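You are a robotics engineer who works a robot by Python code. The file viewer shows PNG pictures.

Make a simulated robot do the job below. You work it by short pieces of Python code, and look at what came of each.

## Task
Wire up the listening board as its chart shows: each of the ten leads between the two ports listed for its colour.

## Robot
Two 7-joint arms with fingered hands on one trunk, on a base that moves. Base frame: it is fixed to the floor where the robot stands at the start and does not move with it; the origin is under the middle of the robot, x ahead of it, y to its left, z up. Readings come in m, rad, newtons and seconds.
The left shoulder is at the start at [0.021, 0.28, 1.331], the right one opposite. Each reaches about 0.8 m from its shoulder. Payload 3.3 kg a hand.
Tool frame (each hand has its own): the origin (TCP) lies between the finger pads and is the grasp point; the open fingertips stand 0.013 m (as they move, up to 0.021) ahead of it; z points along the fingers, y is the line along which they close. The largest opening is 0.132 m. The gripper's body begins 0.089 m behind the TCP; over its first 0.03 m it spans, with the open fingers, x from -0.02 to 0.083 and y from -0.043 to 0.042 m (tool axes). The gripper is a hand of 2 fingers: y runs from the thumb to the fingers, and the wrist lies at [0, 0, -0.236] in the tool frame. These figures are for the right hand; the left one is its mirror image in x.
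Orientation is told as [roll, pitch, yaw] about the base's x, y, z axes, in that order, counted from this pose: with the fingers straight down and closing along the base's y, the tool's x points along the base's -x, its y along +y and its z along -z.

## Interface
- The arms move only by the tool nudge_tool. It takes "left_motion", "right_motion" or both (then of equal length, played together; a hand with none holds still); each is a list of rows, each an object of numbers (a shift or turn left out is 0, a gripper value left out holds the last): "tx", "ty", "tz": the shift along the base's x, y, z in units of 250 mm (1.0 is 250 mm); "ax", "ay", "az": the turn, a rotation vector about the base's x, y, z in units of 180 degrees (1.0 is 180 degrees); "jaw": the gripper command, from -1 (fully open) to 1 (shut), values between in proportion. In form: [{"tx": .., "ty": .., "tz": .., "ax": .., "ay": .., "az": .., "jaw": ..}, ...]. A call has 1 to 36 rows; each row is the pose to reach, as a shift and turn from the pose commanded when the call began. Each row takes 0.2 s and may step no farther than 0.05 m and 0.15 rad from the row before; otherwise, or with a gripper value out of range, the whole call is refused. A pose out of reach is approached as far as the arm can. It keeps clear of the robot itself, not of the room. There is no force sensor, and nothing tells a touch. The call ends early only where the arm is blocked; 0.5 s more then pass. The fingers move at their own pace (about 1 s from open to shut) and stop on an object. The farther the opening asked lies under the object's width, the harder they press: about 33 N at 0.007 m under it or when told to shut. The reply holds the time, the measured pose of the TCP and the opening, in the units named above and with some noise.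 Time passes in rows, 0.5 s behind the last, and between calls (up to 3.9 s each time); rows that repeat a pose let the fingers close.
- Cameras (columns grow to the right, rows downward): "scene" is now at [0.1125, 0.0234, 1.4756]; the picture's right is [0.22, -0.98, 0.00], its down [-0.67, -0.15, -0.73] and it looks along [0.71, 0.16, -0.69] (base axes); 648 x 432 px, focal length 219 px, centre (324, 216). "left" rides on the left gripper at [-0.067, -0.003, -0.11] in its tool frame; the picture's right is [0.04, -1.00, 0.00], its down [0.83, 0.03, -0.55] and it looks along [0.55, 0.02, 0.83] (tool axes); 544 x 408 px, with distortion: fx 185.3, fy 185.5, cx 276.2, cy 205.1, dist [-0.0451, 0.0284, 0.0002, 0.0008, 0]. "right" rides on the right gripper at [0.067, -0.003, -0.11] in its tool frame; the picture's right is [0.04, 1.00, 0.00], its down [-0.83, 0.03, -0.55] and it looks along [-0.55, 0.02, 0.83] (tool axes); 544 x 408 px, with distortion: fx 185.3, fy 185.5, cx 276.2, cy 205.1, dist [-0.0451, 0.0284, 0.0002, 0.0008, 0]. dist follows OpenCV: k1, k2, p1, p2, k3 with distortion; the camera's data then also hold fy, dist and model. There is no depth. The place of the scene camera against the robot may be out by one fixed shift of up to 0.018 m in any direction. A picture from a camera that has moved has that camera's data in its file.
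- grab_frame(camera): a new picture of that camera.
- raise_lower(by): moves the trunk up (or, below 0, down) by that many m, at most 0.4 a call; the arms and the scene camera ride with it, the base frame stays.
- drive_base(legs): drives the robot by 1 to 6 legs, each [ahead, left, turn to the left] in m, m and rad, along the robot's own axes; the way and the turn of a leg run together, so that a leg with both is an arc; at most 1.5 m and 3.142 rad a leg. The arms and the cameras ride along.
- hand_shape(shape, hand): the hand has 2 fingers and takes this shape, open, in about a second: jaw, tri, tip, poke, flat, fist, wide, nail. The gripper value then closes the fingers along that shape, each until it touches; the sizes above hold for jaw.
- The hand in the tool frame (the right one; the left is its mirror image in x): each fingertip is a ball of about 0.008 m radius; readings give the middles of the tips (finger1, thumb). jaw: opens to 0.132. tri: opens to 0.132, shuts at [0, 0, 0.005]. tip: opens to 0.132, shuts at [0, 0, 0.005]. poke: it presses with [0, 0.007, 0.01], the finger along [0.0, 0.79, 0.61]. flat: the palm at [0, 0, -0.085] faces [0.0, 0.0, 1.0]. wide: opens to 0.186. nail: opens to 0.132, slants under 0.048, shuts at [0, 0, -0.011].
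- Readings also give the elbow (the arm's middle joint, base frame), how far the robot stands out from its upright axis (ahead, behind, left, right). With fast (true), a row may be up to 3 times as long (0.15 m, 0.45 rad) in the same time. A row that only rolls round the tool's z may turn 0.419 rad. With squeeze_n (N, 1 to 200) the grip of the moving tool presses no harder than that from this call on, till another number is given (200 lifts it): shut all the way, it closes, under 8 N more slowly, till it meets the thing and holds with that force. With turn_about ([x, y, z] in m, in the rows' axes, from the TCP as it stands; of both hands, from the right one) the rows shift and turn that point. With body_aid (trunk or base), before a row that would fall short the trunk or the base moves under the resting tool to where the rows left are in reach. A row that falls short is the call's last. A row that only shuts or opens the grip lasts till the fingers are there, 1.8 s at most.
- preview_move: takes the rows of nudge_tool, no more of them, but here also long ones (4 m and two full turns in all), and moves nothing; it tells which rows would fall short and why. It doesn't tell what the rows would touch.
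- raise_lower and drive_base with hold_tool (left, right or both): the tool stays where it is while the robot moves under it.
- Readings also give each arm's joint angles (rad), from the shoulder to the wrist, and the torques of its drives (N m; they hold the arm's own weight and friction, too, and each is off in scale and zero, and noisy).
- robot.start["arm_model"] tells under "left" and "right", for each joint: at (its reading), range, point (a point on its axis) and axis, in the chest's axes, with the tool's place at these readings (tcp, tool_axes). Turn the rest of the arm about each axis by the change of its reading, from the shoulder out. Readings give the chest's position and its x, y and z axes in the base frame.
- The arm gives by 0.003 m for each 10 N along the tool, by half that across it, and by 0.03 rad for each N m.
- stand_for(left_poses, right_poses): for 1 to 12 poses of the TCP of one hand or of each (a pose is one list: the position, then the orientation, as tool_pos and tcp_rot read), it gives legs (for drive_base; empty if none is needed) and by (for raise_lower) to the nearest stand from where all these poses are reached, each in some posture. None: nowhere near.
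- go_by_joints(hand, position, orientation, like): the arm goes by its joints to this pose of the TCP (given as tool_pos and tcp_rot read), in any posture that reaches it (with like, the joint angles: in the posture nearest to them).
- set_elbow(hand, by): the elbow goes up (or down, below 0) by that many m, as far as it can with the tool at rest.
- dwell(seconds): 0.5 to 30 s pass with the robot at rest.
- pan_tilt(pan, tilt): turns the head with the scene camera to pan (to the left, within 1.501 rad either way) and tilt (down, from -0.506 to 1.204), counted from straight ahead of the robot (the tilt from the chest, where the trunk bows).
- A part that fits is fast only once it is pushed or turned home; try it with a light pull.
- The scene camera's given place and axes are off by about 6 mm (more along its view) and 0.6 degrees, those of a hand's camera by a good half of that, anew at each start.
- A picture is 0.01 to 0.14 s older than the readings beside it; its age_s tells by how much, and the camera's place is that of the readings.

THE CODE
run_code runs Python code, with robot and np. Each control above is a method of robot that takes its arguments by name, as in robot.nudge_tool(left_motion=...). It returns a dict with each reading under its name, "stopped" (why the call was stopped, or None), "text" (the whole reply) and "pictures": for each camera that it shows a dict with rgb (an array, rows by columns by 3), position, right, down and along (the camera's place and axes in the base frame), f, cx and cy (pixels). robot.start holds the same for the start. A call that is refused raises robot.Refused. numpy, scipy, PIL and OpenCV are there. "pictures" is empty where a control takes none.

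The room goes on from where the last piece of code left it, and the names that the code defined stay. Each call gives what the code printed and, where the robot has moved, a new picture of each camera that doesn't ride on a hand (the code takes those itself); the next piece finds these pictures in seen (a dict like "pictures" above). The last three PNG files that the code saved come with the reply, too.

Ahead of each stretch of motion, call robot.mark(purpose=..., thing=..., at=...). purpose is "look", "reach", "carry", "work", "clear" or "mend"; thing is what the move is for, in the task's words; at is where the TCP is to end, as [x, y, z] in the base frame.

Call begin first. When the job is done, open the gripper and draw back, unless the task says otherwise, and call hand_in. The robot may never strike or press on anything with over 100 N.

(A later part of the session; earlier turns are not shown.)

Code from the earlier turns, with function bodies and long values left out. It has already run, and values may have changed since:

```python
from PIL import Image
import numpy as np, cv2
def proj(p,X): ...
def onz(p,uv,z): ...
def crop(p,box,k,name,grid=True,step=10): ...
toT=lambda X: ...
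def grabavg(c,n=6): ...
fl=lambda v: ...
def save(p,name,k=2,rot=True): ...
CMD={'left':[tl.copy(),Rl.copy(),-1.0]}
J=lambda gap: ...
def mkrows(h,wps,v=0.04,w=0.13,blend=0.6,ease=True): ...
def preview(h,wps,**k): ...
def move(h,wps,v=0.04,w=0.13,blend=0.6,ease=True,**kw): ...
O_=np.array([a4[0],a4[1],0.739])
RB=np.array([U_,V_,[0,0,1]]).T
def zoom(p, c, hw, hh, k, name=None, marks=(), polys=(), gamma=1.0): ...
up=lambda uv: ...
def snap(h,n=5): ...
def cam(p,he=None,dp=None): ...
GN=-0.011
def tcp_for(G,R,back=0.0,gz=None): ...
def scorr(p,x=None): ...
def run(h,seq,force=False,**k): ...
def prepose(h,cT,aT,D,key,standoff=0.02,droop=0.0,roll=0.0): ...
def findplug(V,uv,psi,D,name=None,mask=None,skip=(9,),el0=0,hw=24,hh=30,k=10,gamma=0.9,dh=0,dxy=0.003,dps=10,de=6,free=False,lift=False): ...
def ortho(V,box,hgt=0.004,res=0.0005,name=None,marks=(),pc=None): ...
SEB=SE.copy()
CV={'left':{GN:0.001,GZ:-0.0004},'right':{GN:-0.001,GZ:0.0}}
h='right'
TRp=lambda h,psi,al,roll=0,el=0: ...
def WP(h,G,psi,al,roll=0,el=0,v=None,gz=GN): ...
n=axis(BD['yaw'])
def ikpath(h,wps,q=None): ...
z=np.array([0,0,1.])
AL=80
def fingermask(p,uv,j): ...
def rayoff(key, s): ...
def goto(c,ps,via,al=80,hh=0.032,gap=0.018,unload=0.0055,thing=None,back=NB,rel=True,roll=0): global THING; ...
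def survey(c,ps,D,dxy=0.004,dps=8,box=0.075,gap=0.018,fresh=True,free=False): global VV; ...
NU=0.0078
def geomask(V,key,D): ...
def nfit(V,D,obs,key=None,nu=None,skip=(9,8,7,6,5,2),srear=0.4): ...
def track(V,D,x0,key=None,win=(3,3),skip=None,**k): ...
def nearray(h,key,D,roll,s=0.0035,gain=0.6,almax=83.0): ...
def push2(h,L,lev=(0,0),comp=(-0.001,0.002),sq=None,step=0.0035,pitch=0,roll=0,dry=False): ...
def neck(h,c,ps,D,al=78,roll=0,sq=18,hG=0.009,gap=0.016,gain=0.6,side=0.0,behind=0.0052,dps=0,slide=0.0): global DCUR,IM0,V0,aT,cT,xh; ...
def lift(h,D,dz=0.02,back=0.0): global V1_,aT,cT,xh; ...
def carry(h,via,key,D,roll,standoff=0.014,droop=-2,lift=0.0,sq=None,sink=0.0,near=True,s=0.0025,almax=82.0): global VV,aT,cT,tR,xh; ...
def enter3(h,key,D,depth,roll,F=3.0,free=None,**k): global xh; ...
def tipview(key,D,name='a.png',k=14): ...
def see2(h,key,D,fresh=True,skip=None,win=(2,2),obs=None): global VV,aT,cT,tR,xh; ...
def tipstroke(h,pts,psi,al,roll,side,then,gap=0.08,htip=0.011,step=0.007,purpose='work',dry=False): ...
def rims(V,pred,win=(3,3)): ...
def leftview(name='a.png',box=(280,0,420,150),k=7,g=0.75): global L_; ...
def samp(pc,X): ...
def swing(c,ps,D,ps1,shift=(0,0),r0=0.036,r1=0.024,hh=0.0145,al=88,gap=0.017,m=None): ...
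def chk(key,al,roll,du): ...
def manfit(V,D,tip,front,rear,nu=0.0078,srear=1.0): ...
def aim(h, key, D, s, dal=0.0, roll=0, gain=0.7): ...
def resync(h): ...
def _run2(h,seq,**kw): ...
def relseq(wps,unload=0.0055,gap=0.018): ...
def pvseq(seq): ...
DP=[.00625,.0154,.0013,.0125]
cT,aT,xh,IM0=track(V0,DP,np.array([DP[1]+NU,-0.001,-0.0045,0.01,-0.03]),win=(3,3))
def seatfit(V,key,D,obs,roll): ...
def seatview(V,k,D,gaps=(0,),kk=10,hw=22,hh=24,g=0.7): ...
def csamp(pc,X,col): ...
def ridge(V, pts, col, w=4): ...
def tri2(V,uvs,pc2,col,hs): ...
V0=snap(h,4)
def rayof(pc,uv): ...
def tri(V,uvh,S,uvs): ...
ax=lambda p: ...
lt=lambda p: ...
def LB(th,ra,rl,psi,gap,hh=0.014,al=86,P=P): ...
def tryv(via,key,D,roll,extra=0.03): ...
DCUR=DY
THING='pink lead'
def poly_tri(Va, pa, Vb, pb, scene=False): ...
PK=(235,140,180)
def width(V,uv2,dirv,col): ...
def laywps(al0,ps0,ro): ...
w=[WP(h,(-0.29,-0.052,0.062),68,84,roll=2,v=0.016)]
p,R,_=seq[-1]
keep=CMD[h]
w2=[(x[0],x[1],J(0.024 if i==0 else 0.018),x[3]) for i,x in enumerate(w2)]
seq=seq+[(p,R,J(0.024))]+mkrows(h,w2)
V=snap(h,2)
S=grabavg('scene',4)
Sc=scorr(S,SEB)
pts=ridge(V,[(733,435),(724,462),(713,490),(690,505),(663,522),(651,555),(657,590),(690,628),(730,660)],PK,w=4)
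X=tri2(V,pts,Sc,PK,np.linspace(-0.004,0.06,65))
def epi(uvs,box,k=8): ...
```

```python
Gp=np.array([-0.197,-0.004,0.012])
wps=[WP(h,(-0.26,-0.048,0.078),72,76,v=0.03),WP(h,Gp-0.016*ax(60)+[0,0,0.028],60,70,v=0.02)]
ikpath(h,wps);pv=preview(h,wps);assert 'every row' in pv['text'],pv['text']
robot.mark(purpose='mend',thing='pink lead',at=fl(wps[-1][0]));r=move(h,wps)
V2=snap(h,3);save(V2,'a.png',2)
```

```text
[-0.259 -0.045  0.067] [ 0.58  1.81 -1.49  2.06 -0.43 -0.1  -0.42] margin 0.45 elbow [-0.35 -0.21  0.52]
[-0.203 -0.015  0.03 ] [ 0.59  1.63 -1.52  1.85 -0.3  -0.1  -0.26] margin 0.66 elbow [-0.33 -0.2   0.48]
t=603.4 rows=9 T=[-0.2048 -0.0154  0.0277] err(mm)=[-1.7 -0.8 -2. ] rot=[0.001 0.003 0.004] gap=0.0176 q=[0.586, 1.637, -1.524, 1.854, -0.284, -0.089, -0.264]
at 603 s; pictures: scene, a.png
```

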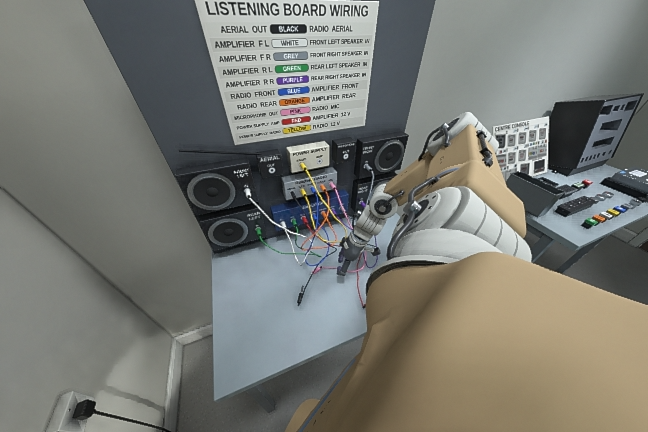

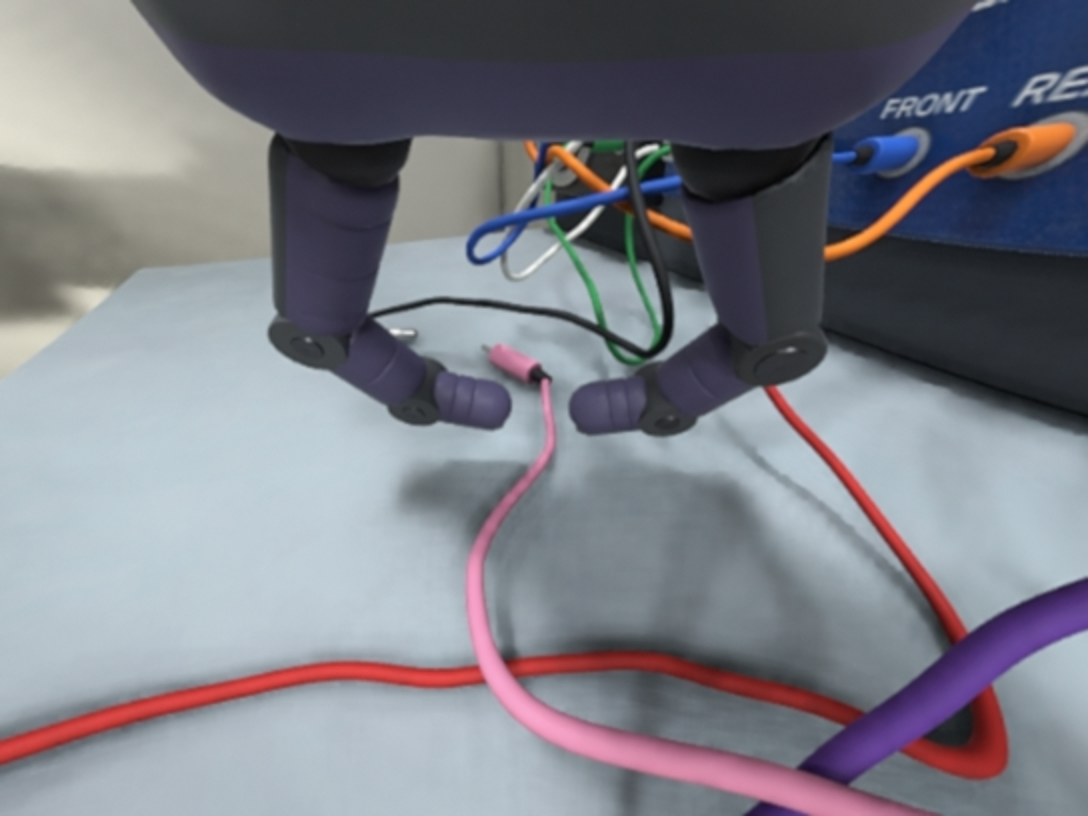

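```python
pts2=ridge(V2,[(546,382),(548,410),(551,440),(540,466),(515,497),(490,527),(476,570)],PK,w=5)
hs=np.linspace(-0.004,0.04,89)
Xa=tri2(V2,pts2,cam(V),PK,hs);Xb=tri2(V2,pts2,Sc,PK,hs);print(np.c_[Xa,Xb].round(4))
c,ps,el,im=findplug(V2,(256,181),108,DP,mask=fingermask,skip=(9,8),dxy=0.004,dps=10,de=3,k=10,hw=30,hh=25,name='a.png')
```

```text
[[-0.1786  0.0264  0.0113 -0.1687  0.0438 -0.0017]
 [-0.174   0.0339 -0.0002 -0.176   0.0304  0.0026]
 [-0.1771  0.0272 -0.0009 -0.1807  0.0209  0.0044]
 [-0.1796  0.0211 -0.0017 -0.1838  0.0138  0.0047]
 [-0.183   0.0133 -0.0011 -0.1873  0.0061  0.0056]
 [-0.1866  0.0057 -0.0002 -0.1901 -0.0001  0.0056]
 [-0.1897  0.     -0.0003 -0.1932 -0.0057  0.0057]
 [-0.1933 -0.0044 -0.0007 -0.1975 -0.0115  0.0071]
 [-0.1985 -0.0099  0.0015 -0.2021 -0.0162  0.0087]
 [-0.2033 -0.0145  0.0035 -0.2064 -0.02    0.01  ]
 [-0.2102 -0.0209  0.0072 -0.2122 -0.0248  0.012 ]
 [-0.2163 -0.0262  0.0102 -0.2178 -0.0294  0.0143]
 [-0.2217 -0.0308  0.0129 -0.2227 -0.0332  0.0161]
 [-0.2261 -0.0342  0.0141 -0.2273 -0.0372  0.0182]
 [-0.23   -0.0373  0.015  -0.2313 -0.041   0.0201]
 [-0.2335 -0.0405  0.0155 -0.2349 -0.0448  0.0219]
 [-0.2371 -0.0441  0.016  -0.2385 -0.0493  0.0241]
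 [-0.2402 -0.0481  0.017  -0.2415 -0.054   0.0266]]
plug [-0.1809  0.056   0.0069] psi,el [108.5   0.5] [] rms 0.11 score 28.5
at 603 s; pictures: a.png
```

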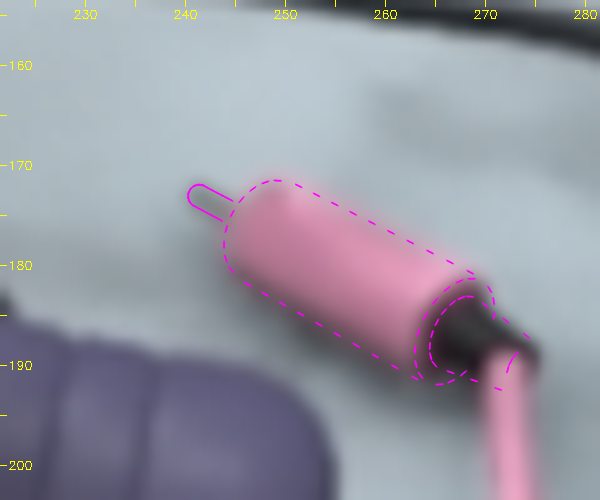

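```python
Gp=np.array([-0.1965,-0.0088,0.0084]);w=WP(h,Gp-CV[h][GN]*lt(56),56,85);err=V2['tool'][0]-CMD[h][0];print((RB.T@err*1e3).round(2));err[2]=0;pg=w[0]-0.4*err
seq=mkrows(h,[(pg+0.008*z,w[1],J(0.016),0.012)],ease=False)+[(pg+0.002*z,w[1],J(0.016)),(pg,w[1],J(0.016)),(pg,w[1],1.0)]
assert pvseq(seq);robot.mark(purpose='mend',thing='pink lead',at=fl(pg));r=run(h,seq,squeeze_n=12);print(r['right_joint torques'])
V4=snap(h,3);save(V4,'a.png',2);zoom(V4,(271,195),34,32,9,gamma=0.7,name='b.png')
```

```text
[-1.51 -1.9  -2.03]
6 every row is in reach
t=605.4 rows=6 T=[-0.1944 -0.0064 -0.0021] err(mm)=[1.8 0.3 0.5] rot=[-0.     0.002  0.005] gap=0.0042 q=[0.716, 1.395, -1.388, 1.674, -0.812, -0.192, -0.099]
[6.84, 12.03, 3.6, 1.32, -0.02, 0.25, -0.05]
at 605 s; pictures: scene, a.png, b.png
```

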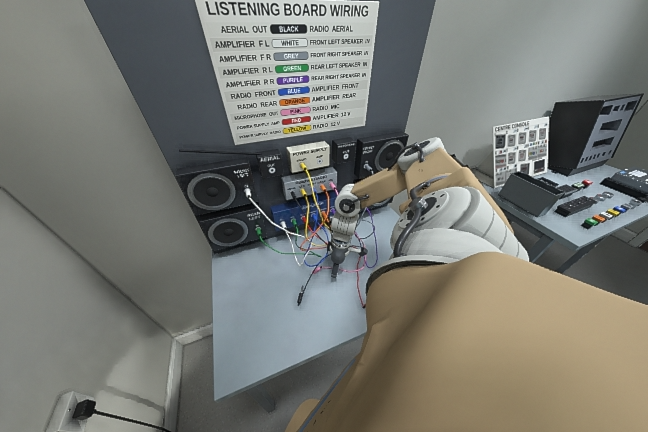

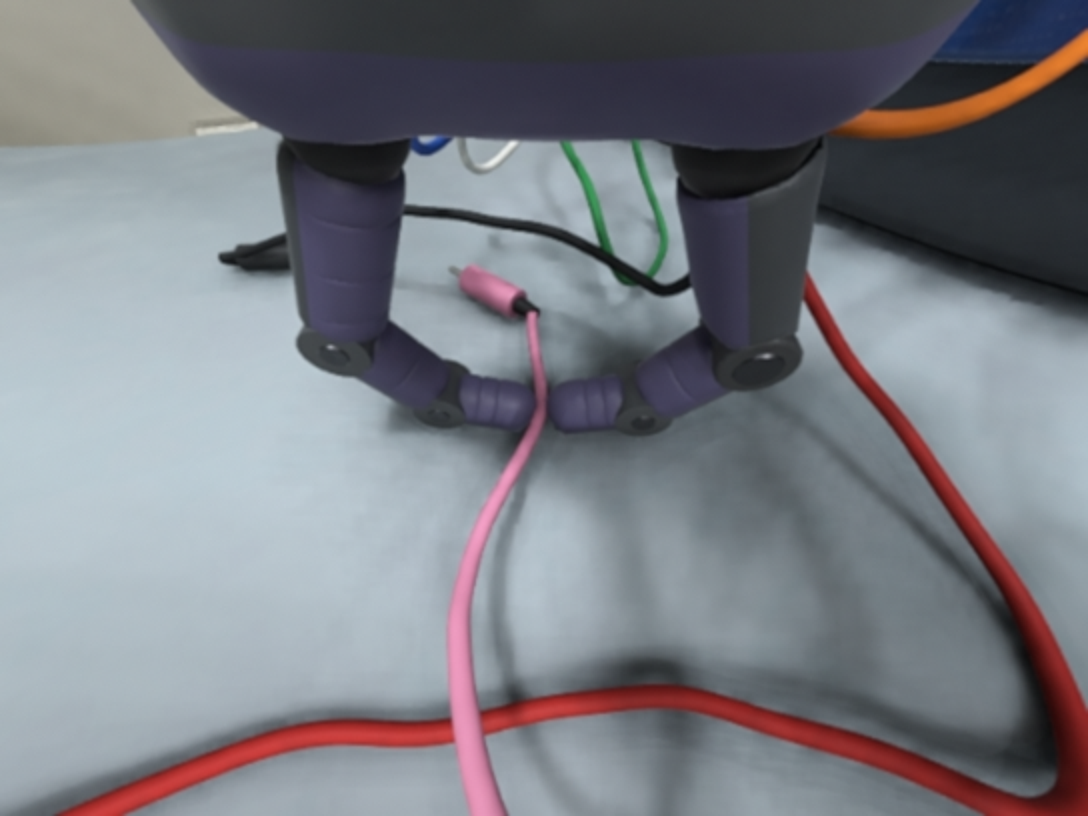

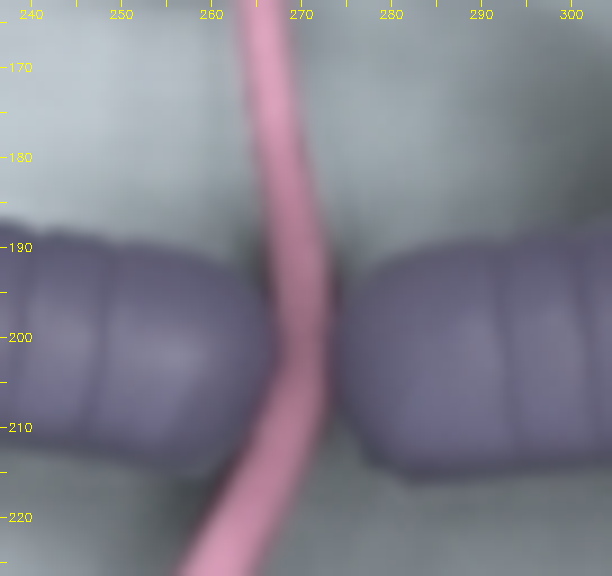

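```python
wps=[WP(h,(-0.198,-0.0085,0.0125),57,84,v=0.006),WP(h,(-0.24,0.0,0.0125),80,80,v=0.014),WP(h,(-0.282,0.006,0.0115),103,79,v=0.014)]
pv=preview(h,wps);assert 'every row' in pv['text'],pv['text']
robot.mark(purpose='mend',thing='pink lead',at=fl(wps[-1][0]));r=move(h,wps);print(r['right_finger_gap'])
VV=snap(h,3);save(VV,'a.png',2);ortho(VV,(-0.36,-0.2,-0.04,0.12),res=0.00025,name='b.png')
```

```text
t=607.6 rows=9 T=[-0.2835  0.0075  0.0006] err(mm)=[-1.  -0.6 -0.1] rot=[-0.002  0.003  0.003] gap=0.0 q=[0.59, 1.501, -1.459, 1.934, -0.6, -0.194, -0.852]
0.0
at 608 s; pictures: scene, a.png, b.png
```

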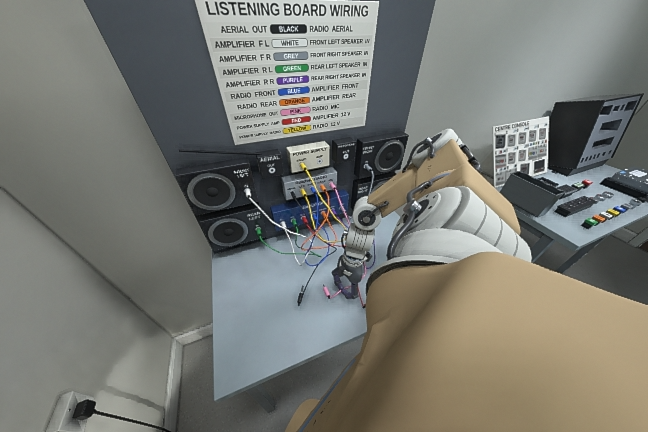

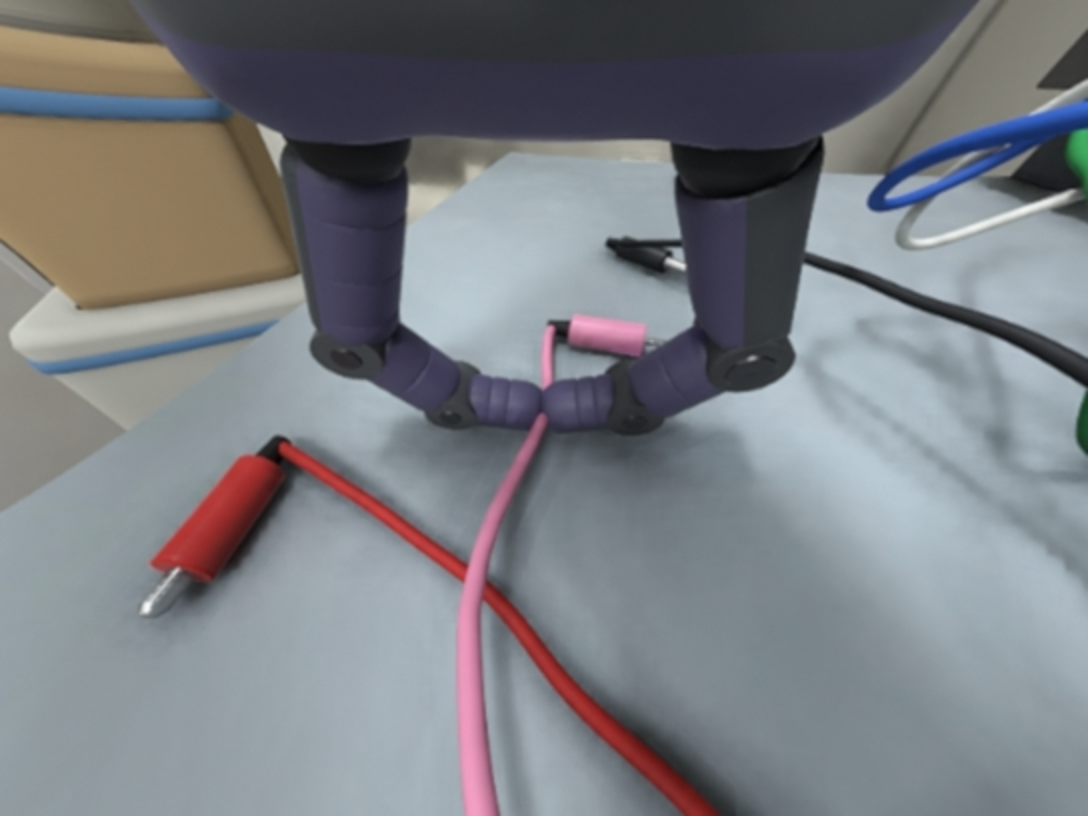

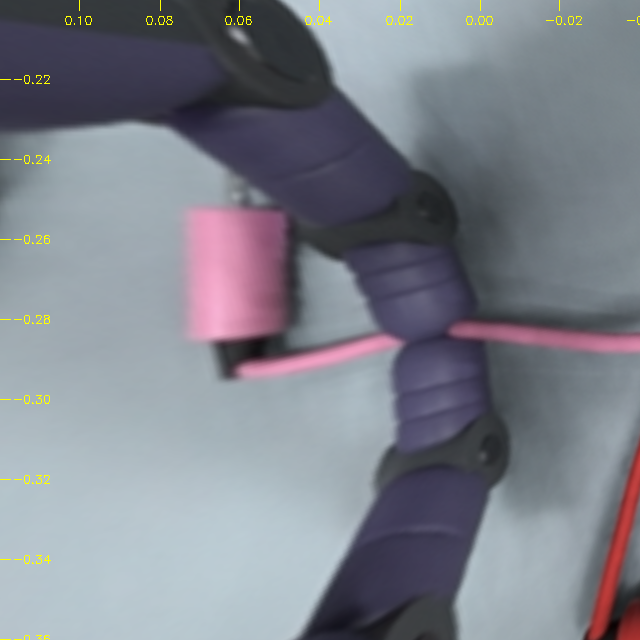

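```python
Jn=np.array([-0.2945,0.0565,0])
def CG(r_,th,psi,hh,jaw,v=0.012,al=79,Jn=None):
    G=Jn+r_*ax(th);G[2]=hh;w=WP(h,G,psi,al);return (w[0],w[1],jaw,v)
wps=[CG(0.0525,-98,82,0.0115,1.0,Jn=Jn),CG(0.054,-118,62,0.011,1.0,Jn=Jn),CG(0.057,-135,45,0.0098,1.0,Jn=Jn)]
seq=mkrows(h,wps,blend=0.35);p,R,_=seq[-1];keep=CMD[h];CMD[h]=[p,R,J(0.009)]
Jn2=Jn+0.004*ax(-135)
seq+=[(p,R,J(0.009))]+mkrows(h,[CG(0.036,-143,38,0.0098,J(0.009),Jn=Jn2,v=0.008),CG(0.02,-152,28,0.0098,J(0.009),Jn=Jn2,v=0.008)],blend=0.35);CMD[h]=keep
assert pvseq(seq);robot.mark(purpose='reach',thing='pink lead',at=fl(seq[-1][0]));r=run(h,seq);print(r['right_joint torques'])
VV=snap(h,3);save(VV,'a.png',2);ortho(VV,(-0.38,-0.22,-0.04,0.12),res=0.00025,name='b.png')
```

```text
16 every row is in reach
t=611.8 rows=16 T=[-0.3128  0.0457 -0.0015] err(mm)=[ 0.3  0.4 -0.5] rot=[ 0.005 -0.002  0.004] gap=0.0098 q=[0.646, 1.365, -1.574, 2.197, -0.621, -0.77, 0.653]
[5.92, 10.42, 2.79, 2.47, 0.11, 0.13, -0.04]
at 612 s; pictures: scene, a.png, b.png
```

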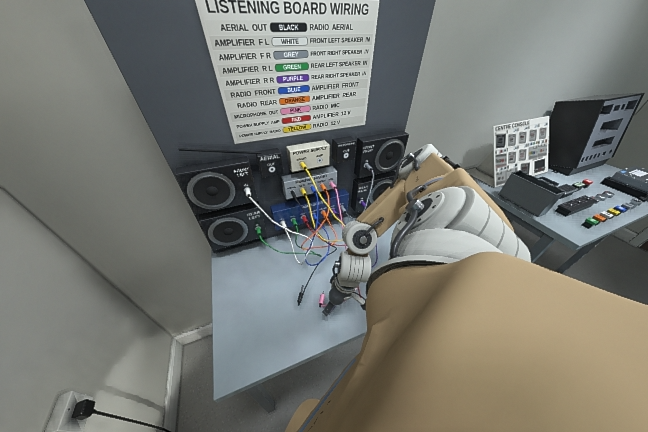

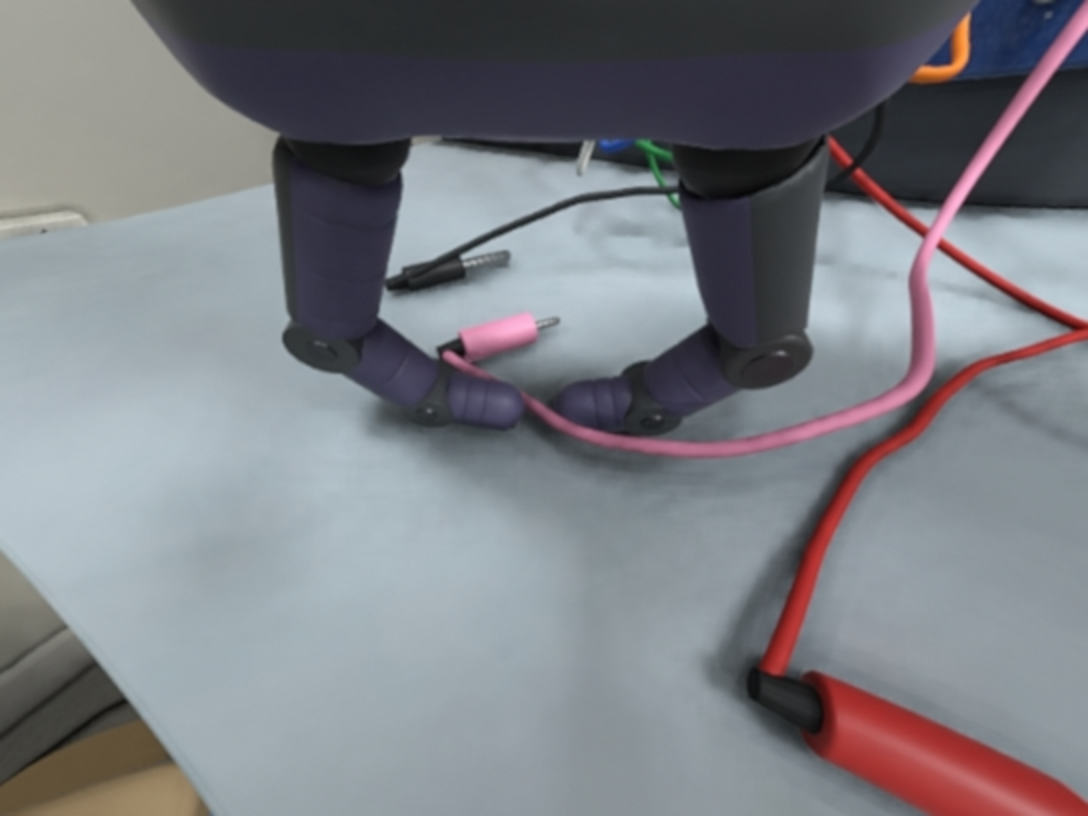

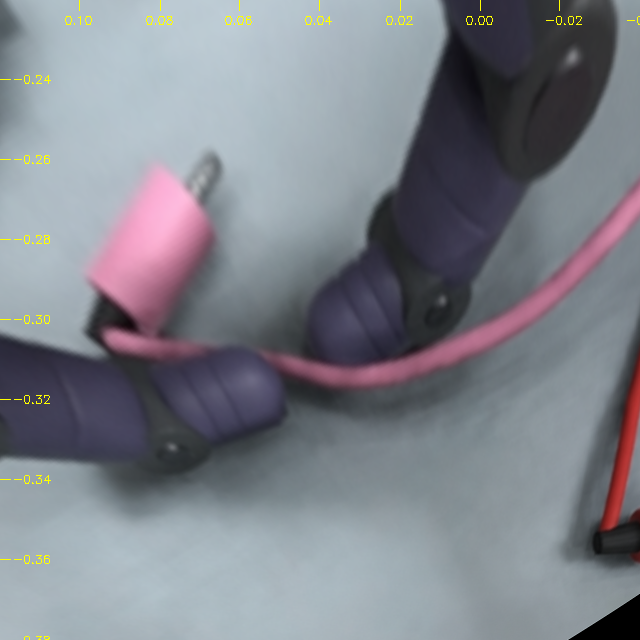

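```python
G0=np.array([-0.3125,0.045,0.0098])
def PW(G,psi,jaw,v=0.012,al=79):
    w=WP(h,G,psi,al);return (w[0],w[1],jaw,v)
seq=mkrows(h,[PW(G0,66,J(0.008))],blend=0.35);p,R,_=seq[-1];keep=CMD[h];CMD[h]=[p,R,1.0]
seq+=[(p,R,1.0)]+mkrows(h,[PW((-0.311,0.038,0.015),70,1.0,0.007),PW((-0.303,0.005,0.02),80,1.0),PW((-0.298,-0.018,0.019),84,1.0)],blend=0.35);CMD[h]=keep
assert pvseq(seq);robot.mark(purpose='mend',thing='pink lead',at=fl(seq[-1][0]));r=run(h,seq,squeeze_n=12);print(r['right_joint torques'])
VV=snap(h,3);save(VV,'a.png',2);ortho(VV,(-0.38,-0.22,-0.06,0.10),res=0.00025,name='b.png')
```

```text
16 every row is in reach
t=616.1 rows=16 T=[-0.2969 -0.0169  0.0083] err(mm)=[ 0.8 -1.   0.1] rot=[ 0.003  0.005 -0.   ] gap=0.0 q=[0.59, 1.613, -1.588, 2.049, -0.428, -0.262, -0.576]
[3.32, 13.41, 2.86, 1.77, 0.15, 0.27, -0.09]
at 616 s; pictures: scene, a.png, b.png
```

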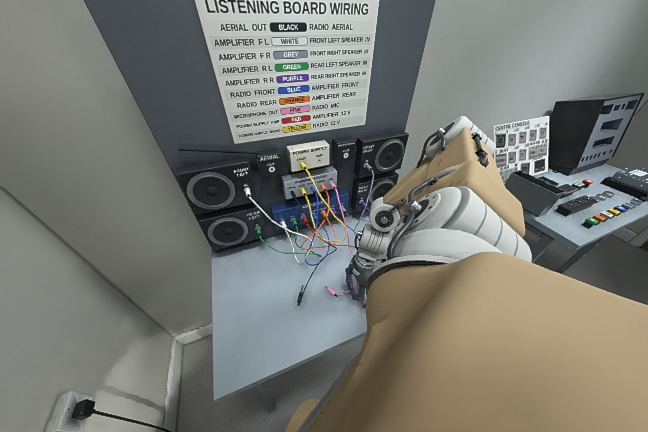

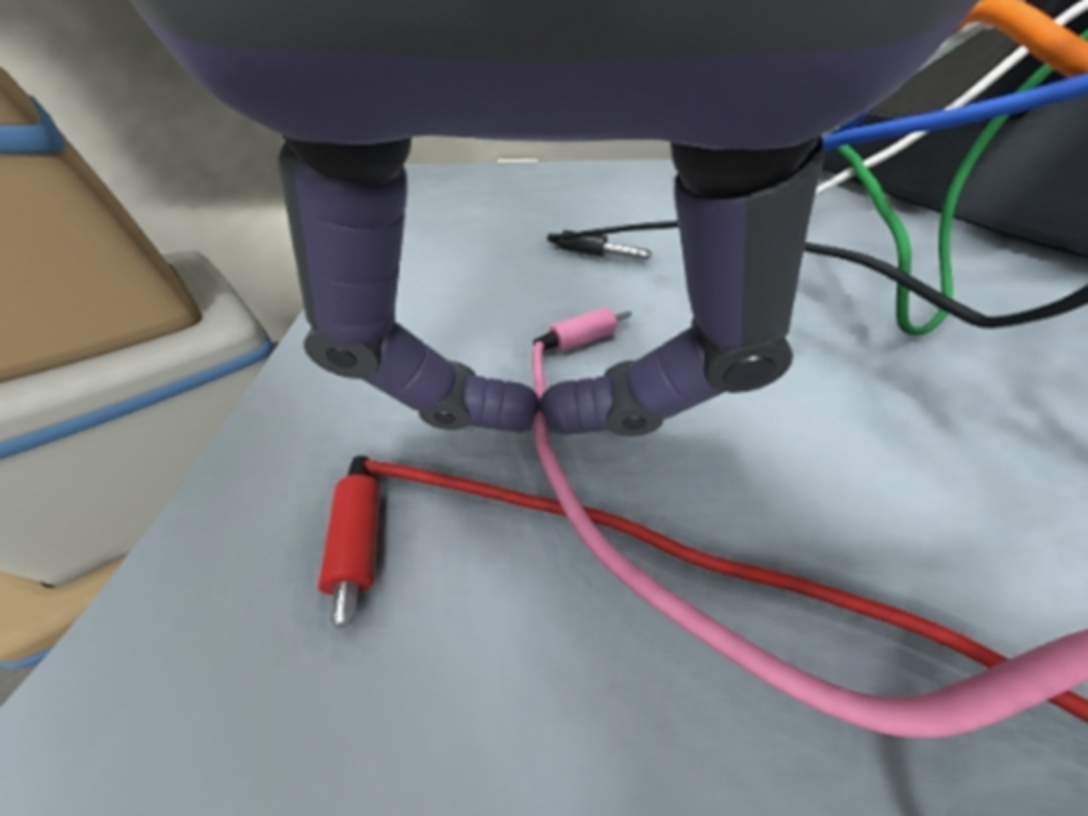

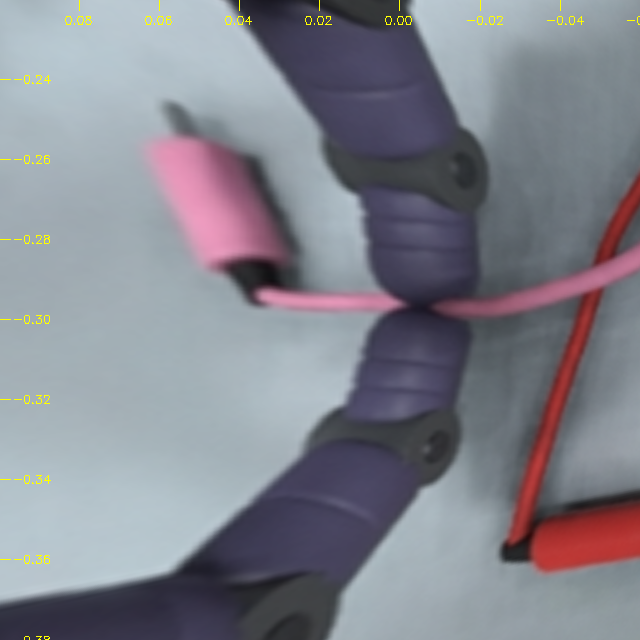

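```python
c=np.array([-0.2705,0.0385,0.00625]);ps=29
via=[PW((-0.299,-0.024,0.016),84,1.0,0.006),PW((-0.299,-0.024,0.016),84,J(0.02)),PW((-0.299,-0.016,0.036),74,J(0.02),0.012),PW((-0.295,0.012,0.04),48,J(0.018),0.02)]
r=goto(c,ps,via,al=79,hh=0.032,rel=False)
VV=snap(h,3);save(VV,'b.png',2);ortho(VV,(-0.36,-0.2,-0.04,0.12),res=0.00025,name='a.png')
```

```text
[-0.299 -0.022  0.005] [ 0.63  1.61 -1.64  2.03 -0.41 -0.26 -0.59] margin 0.48 elbow [-0.33 -0.2   0.47]
[-0.299 -0.022  0.005] [ 0.63  1.61 -1.64  2.03 -0.41 -0.26 -0.59] margin 0.48 elbow [-0.33 -0.2   0.47]
[-0.298 -0.014  0.025] [ 0.69  1.65 -1.64  2.13 -0.46 -0.33 -0.38] margin 0.39 elbow [-0.33 -0.2   0.48]
[-0.294  0.014  0.029] [-0.07  1.57 -0.81  2.21 -0.57 -0.53  0.19] margin 0.31 elbow [-0.32 -0.19  0.46]
[-0.287  0.03   0.021] [ 0.03  1.42 -0.76  2.19 -0.82 -0.66  0.61] margin 0.32 elbow [-0.32 -0.18  0.42]
every row is in reach
t=619.0 rows=12 T=[-0.2875  0.0307  0.0214] err(mm)=[-0.3  0.3  0.2] rot=[ 0.002  0.001 -0.003] gap=0.0183 q=[0.648, 1.466, -1.471, 2.201, -0.702, -0.649, 0.635]
at 619 s; pictures: scene, b.png, a.png
```

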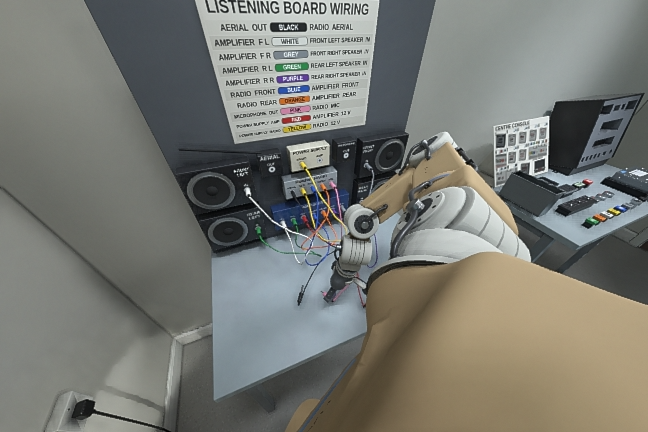

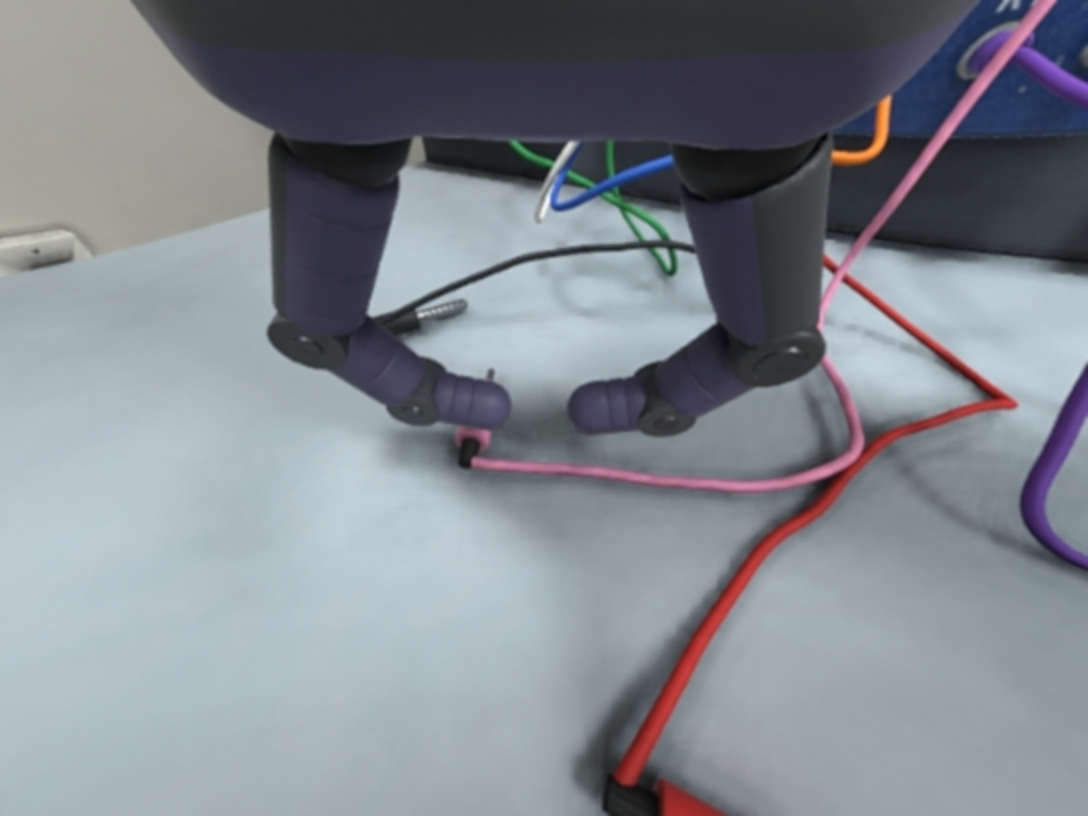

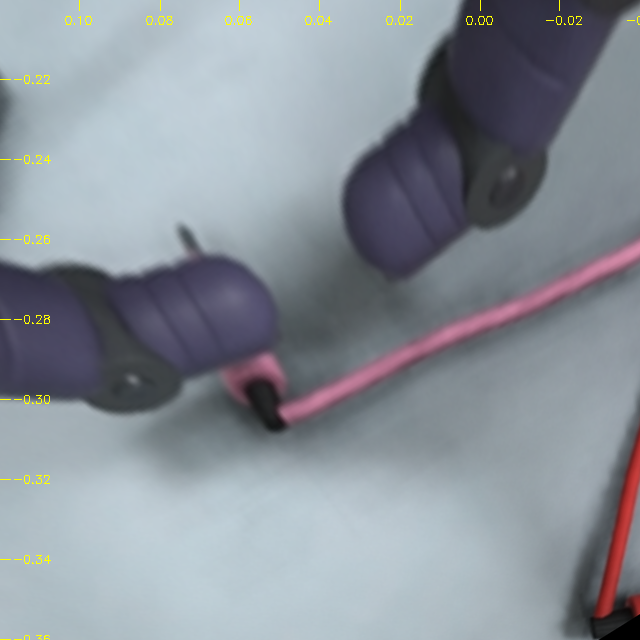

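```python
c,ps,el=survey(np.array([-0.2835,0.0613,0.00625]),27,DP,dxy=0.003,dps=5,fresh=False)
```

```text
plug [-0.2842  0.0598  0.0072] psi,el [27.3 -1.8] [] rms 0.14 score 23.4
at 619 s; pictures: a.png, b.png
```

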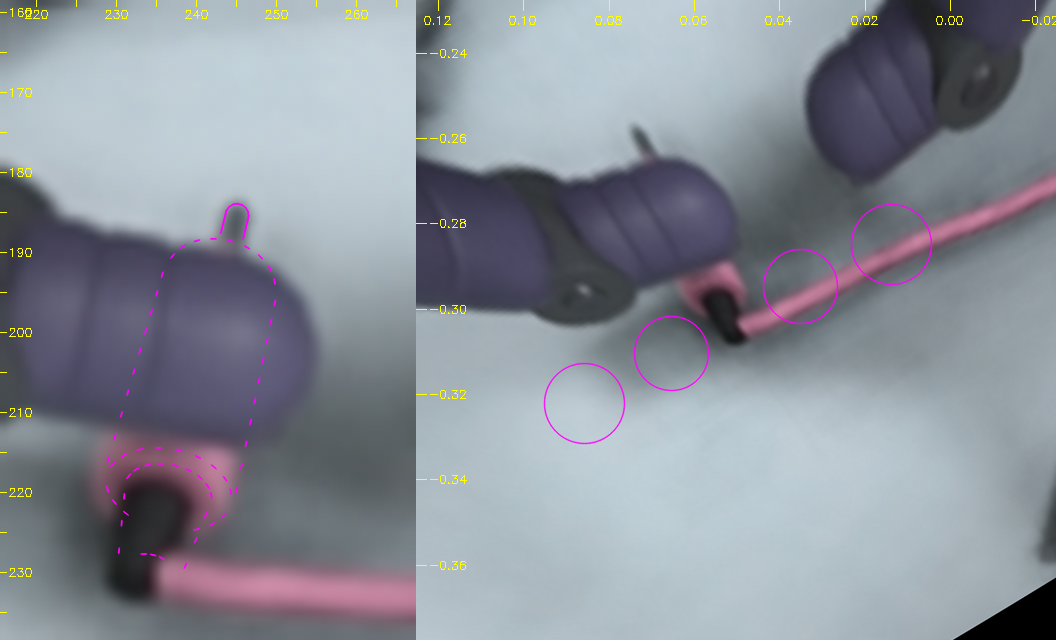

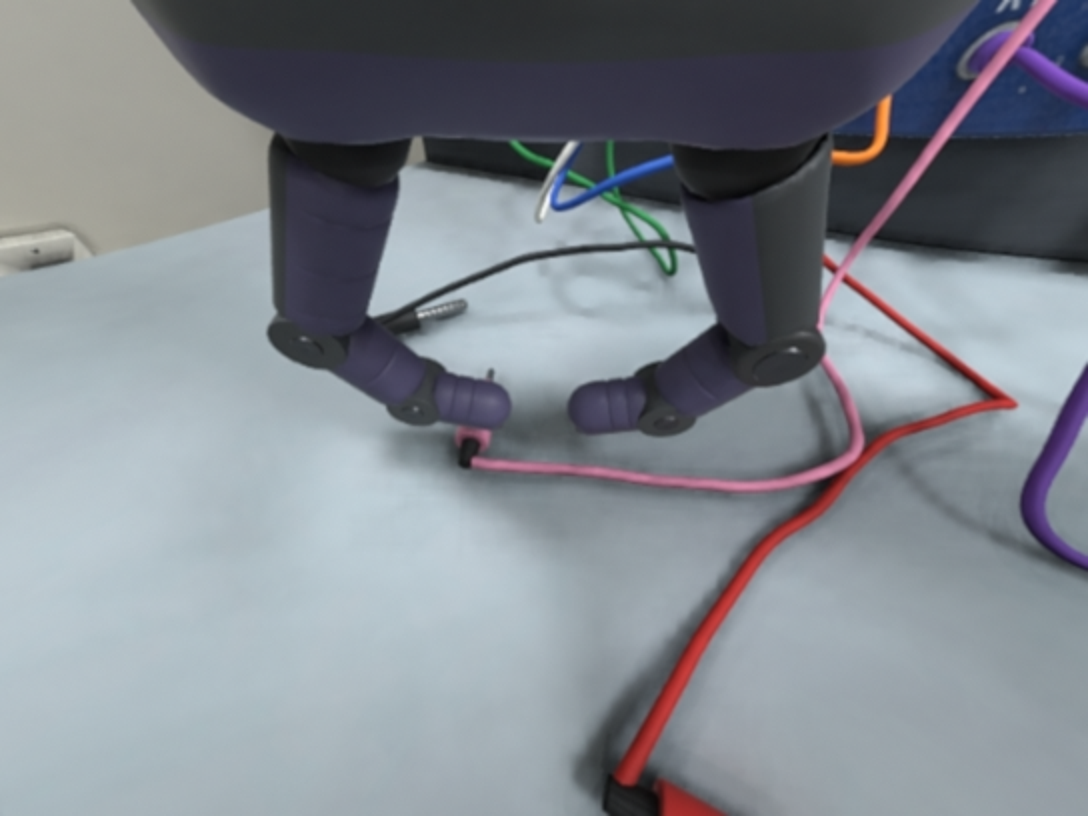

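```python
def turnplug(c,ps,ps1,D,r_=0.021,hG=0.0102,al=79,sq=7,shift=(0,0),gap=0.016,pre=()):
    Jn=np.array(c)-(D[1]+0.011)*ax(ps)
    def W(p,hh,j,v,t=0):
        G=Jn+t*np.array([*shift,0])+r_*ax(p)-CV[h][GN]*lt(p);G[2]=hh;w=WP(h,G,p,al);return (w[0],w[1],j,v)
    seq=mkrows(h,list(pre)+[W(ps,0.026,J(0.019),0.015),W(ps,hG+0.003,J(0.019),0.008)],blend=0.3);w=W(ps,hG,1.0,0);keep=CMD[h]
    seq+=[(w[0],w[1],J(0.019)),w[:3]];CMD[h]=list(w[:3])
    m=int(np.ceil(abs(ps1-ps)/15));seq+=mkrows(h,[W(ps+(ps1-ps)*s,hG+0.0005,1.0,0.012,s) for s in np.linspace(0,1,m+1)[1:]],blend=0.3);CMD[h]=keep
    seq+=[seq[-1][:2]+(J(gap),)];assert pvseq(seq)
    robot.mark(purpose='reach',thing=THING,at=fl(seq[-1][0]));r=run(h,seq,squeeze_n=sq)
    c1=Jn+np.array([*shift,0])+(D[1]+0.011)*ax(ps1);return c1
c=turnplug(np.array([-0.285,0.060,0.00625]),26.5,64,DP,shift=(-0.004,-0.004))
c,ps,el=survey(c,64,DP,dxy=0.005,dps=10)
```

```text
14 every row is in reach
t=623.0 rows=14 T=[-0.3043  0.0643 -0.0012] err(mm)=[-0.9 -1.1 -1.1] rot=[-0.004  0.001  0.002] gap=0.0155 q=[0.658, 1.368, -1.527, 2.103, -0.611, -0.56, -0.023]
plug [-0.3009  0.0656  0.0069] psi,el [63.6  0.6] [] rms 0.18 score 31.6
at 623 s; pictures: scene, a.png, b.png
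```

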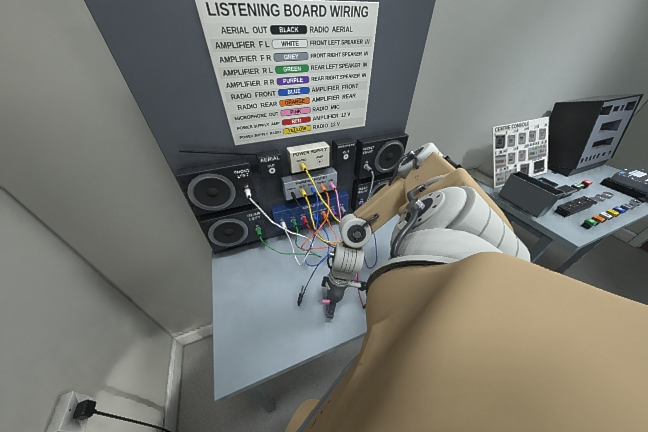

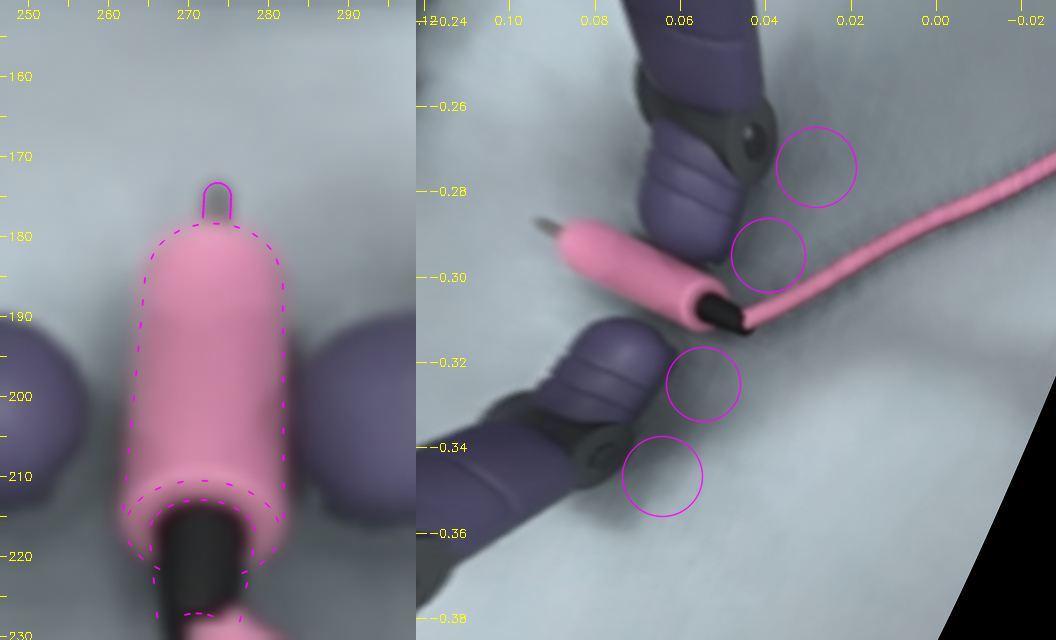

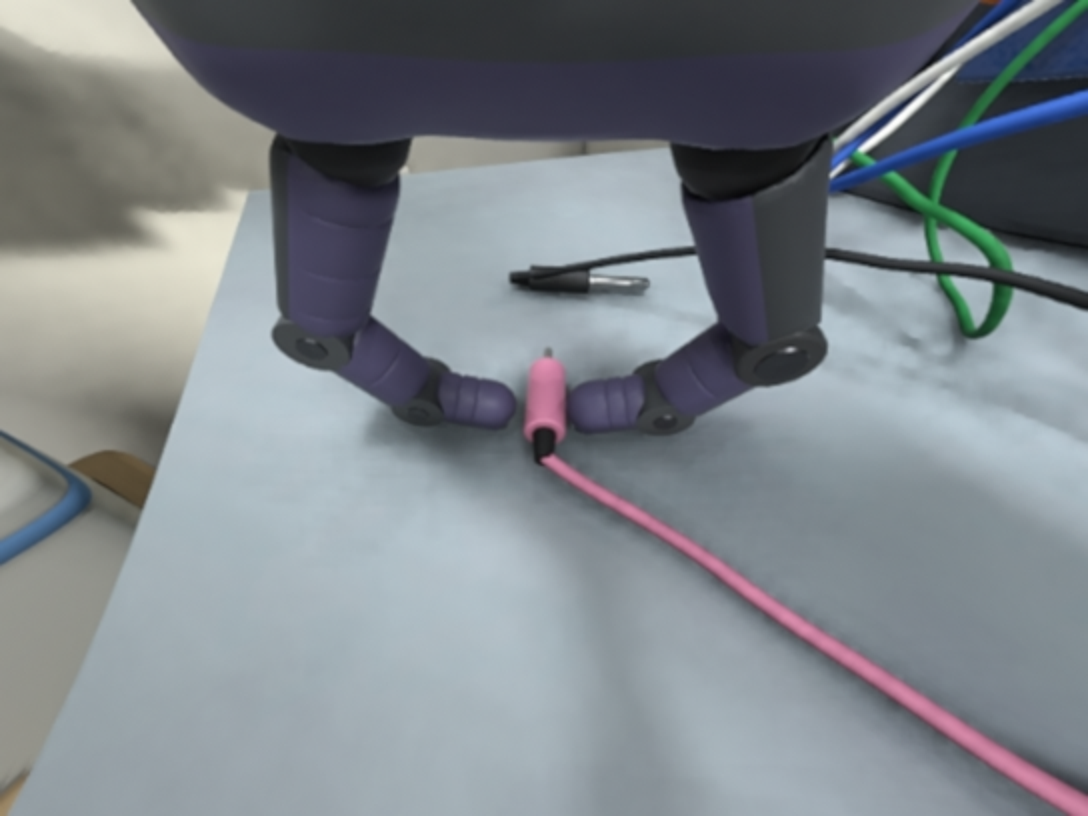

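```python
def neck2(c,ps,D,al=79,sq=18,hG=0.0091,gap=0.017,gain=0.5,behind=0.0052,side=0.0):
    global cT,aT,xh,V0,IM0,DCUR
    DCUR=D;R=TRp(h,ps,al,0);G=np.array(c,float)-(D[1]+behind)*ax(ps)-(CV[h][GN]-side)*lt(ps);G[2]=hG
    err=VV['tool'][0]-CMD[h][0];err[2]=0;pg=tcp_for(G,R,gz=GN)-gain*err;j=J(gap)
    seq=mkrows(h,[(pg+0.0012*z,R,j,0.007)],ease=False)+[(pg,R,j),(pg,R,1.0),(pg,R,1.0)]
    robot.mark(purpose='reach',thing=THING,at=fl(pg))
    r=run(h,seq,squeeze_n=sq);print(r[h+'_joint torques']);e0=np.radians(al-AL)
    V0=snap(h,3);cT,aT,xh,IM0=track(V0,D,np.array([D[1]+NU,-0.001,-0.004+D[1]*e0,0,e0]),win=(3,3))
    Image.fromarray(np.hstack([IM0[:576],zoom(V0,(271,185),34,32,9,gamma=0.7)])).save('a.png');return r
r=neck2(c,ps,DP,gap=0.019)
```

```text
t=625.0 rows=6 T=[-0.3088  0.0498 -0.0016] err(mm)=[ 1.1 -0.3  0.1] rot=[ 0.002 -0.001  0.002] gap=0.0042 q=[0.613, 1.414, -1.546, 2.121, -0.522, -0.559, -0.073]
[4.91, 10.71, 2.3, 2.39, 0.08, 0.49, -0.11]
neck v,h [ 0.18 -6.1 ] yaw,el [-0.92  3.83] rms 0.18 rims [271.4 164.9 269.6 193.4] seen [272.3 164.5 271.3 193.7]
at 625 s; pictures: scene, a.png
```

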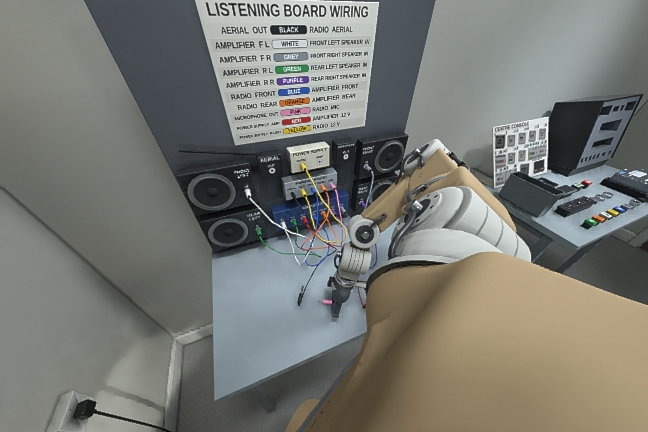

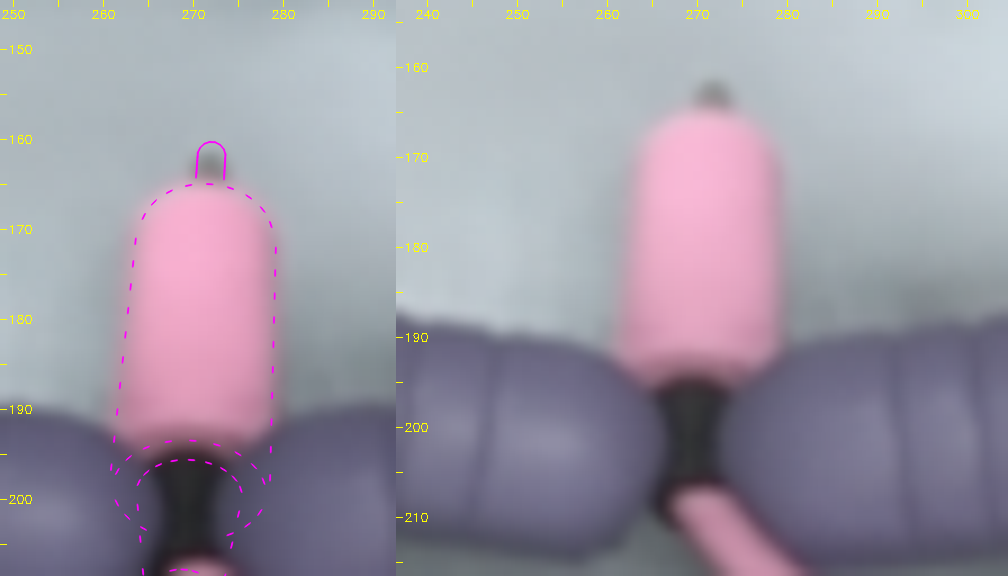

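```python
I=V0['rgb'][::-1,::-1];print(np.c_[np.arange(158,200),I[158:200,270:273].mean(1).round(0)])
```

```text
[[158. 158. 169. 176.]
 [159. 158. 169. 176.]
 [160. 159. 170. 176.]
 [161. 154. 163. 168.]
 [162. 134. 140. 143.]
 [163. 125. 124. 127.]
 [164. 143. 126. 135.]
 [165. 190. 149. 167.]
 [166. 229. 164. 192.]
 [167. 241. 162. 196.]
 [168. 243. 159. 196.]
 [169. 244. 159. 196.]
 [170. 244. 159. 196.]
 [171. 244. 159. 196.]
 [172. 244. 159. 196.]
 [173. 245. 159. 197.]
 [174. 244. 158. 196.]
 [175. 243. 157. 195.]
 [176. 241. 156. 193.]
 [177. 239. 154. 191.]
 [178. 237. 152. 189.]
 [179. 235. 150. 186.]
 [180. 233. 150. 185.]
 [181. 232. 148. 184.]
 [182. 230. 147. 182.]
 [183. 226. 144. 179.]
 [184. 224. 142. 176.]
 [185. 222. 141. 174.]
 [186. 221. 140. 174.]
 [187. 219. 139. 173.]
 [188. 217. 138. 171.]
 [189. 213. 136. 169.]
 [190. 209. 135. 166.]
 [191. 195. 128. 156.]
 [192. 162. 103. 127.]
 [193. 131.  82. 101.]
 [194.  93.  58.  72.]
 [195.  53.  33.  41.]
 [196.  32.  24.  29.]
 [197.  27.  26.  28.]
 [198.  25.  25.  29.]
 [199.  26.  26.  29.]]
at 625 s; pictures: none, as the robot has not moved
```

```python
cT,aT,xh,IM0=nfit(V0,DP,np.array([271.6,164.6,270.4,191.6]),None);Image.fromarray(IM0).save('a.png')
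for ro in (0,10):
    via=[WP(h,(-0.295,0.02,0.09),45,84,roll=5),WP(h,(-0.262,-0.06,0.21),15,88,roll=10),WP(h,(-0.215,-0.105,0.295),3,85,roll=10),WP(h,(-0.125,-0.118,0.327),0,80,roll=ro,v=0.03)]
    print(ro,tryv(via,'mic',DP,ro))
pw,Rw=prepose(h,cT,aT,DP,'mic',0.014,droop=0,roll=np.radians(10));ikpath(h,via+[(pw,Rw),(pw+0.03*n,Rw)])
```

```text
neck v,h [ 0.22 -4.51] yaw,el [-0.84  0.03] rms 0.19 rims [271.3 165.  269.5 191.3] seen [271.6 164.6 270.4 191.6]
0 every row is in reach
10 every row is in reach
[-0.295  0.021  0.079] [ 0.74  1.62 -1.34  2.26 -0.91 -0.31  0.43] margin 0.25 elbow [-0.32 -0.19  0.48]
[-0.262 -0.058  0.199] [ 0.83  2.06 -1.13  2.21 -1.03  0.22  0.73] margin 0.3 elbow [-0.41 -0.23  0.57]
[-0.214 -0.103  0.284] [ 0.72  2.23 -0.9   2.01 -1.08  0.48  0.76] margin 0.34 elbow [-0.44 -0.22  0.62]
[-0.123 -0.116  0.316] [ 0.41  2.16 -0.66  1.64 -1.04  0.57  0.7 ] margin 0.4 elbow [-0.39 -0.19  0.63]
[-0.063 -0.118  0.318] [-0.02  2.13 -0.46  1.3  -0.93  0.74  0.62] margin 0.43 elbow [-0.34 -0.15  0.63]
[-0.033 -0.118  0.318] [-0.27  2.14 -0.35  1.1  -0.86  0.86  0.61] margin 0.42 elbow [-0.31 -0.13  0.62]
at 626 s; pictures: scene, a.png
```

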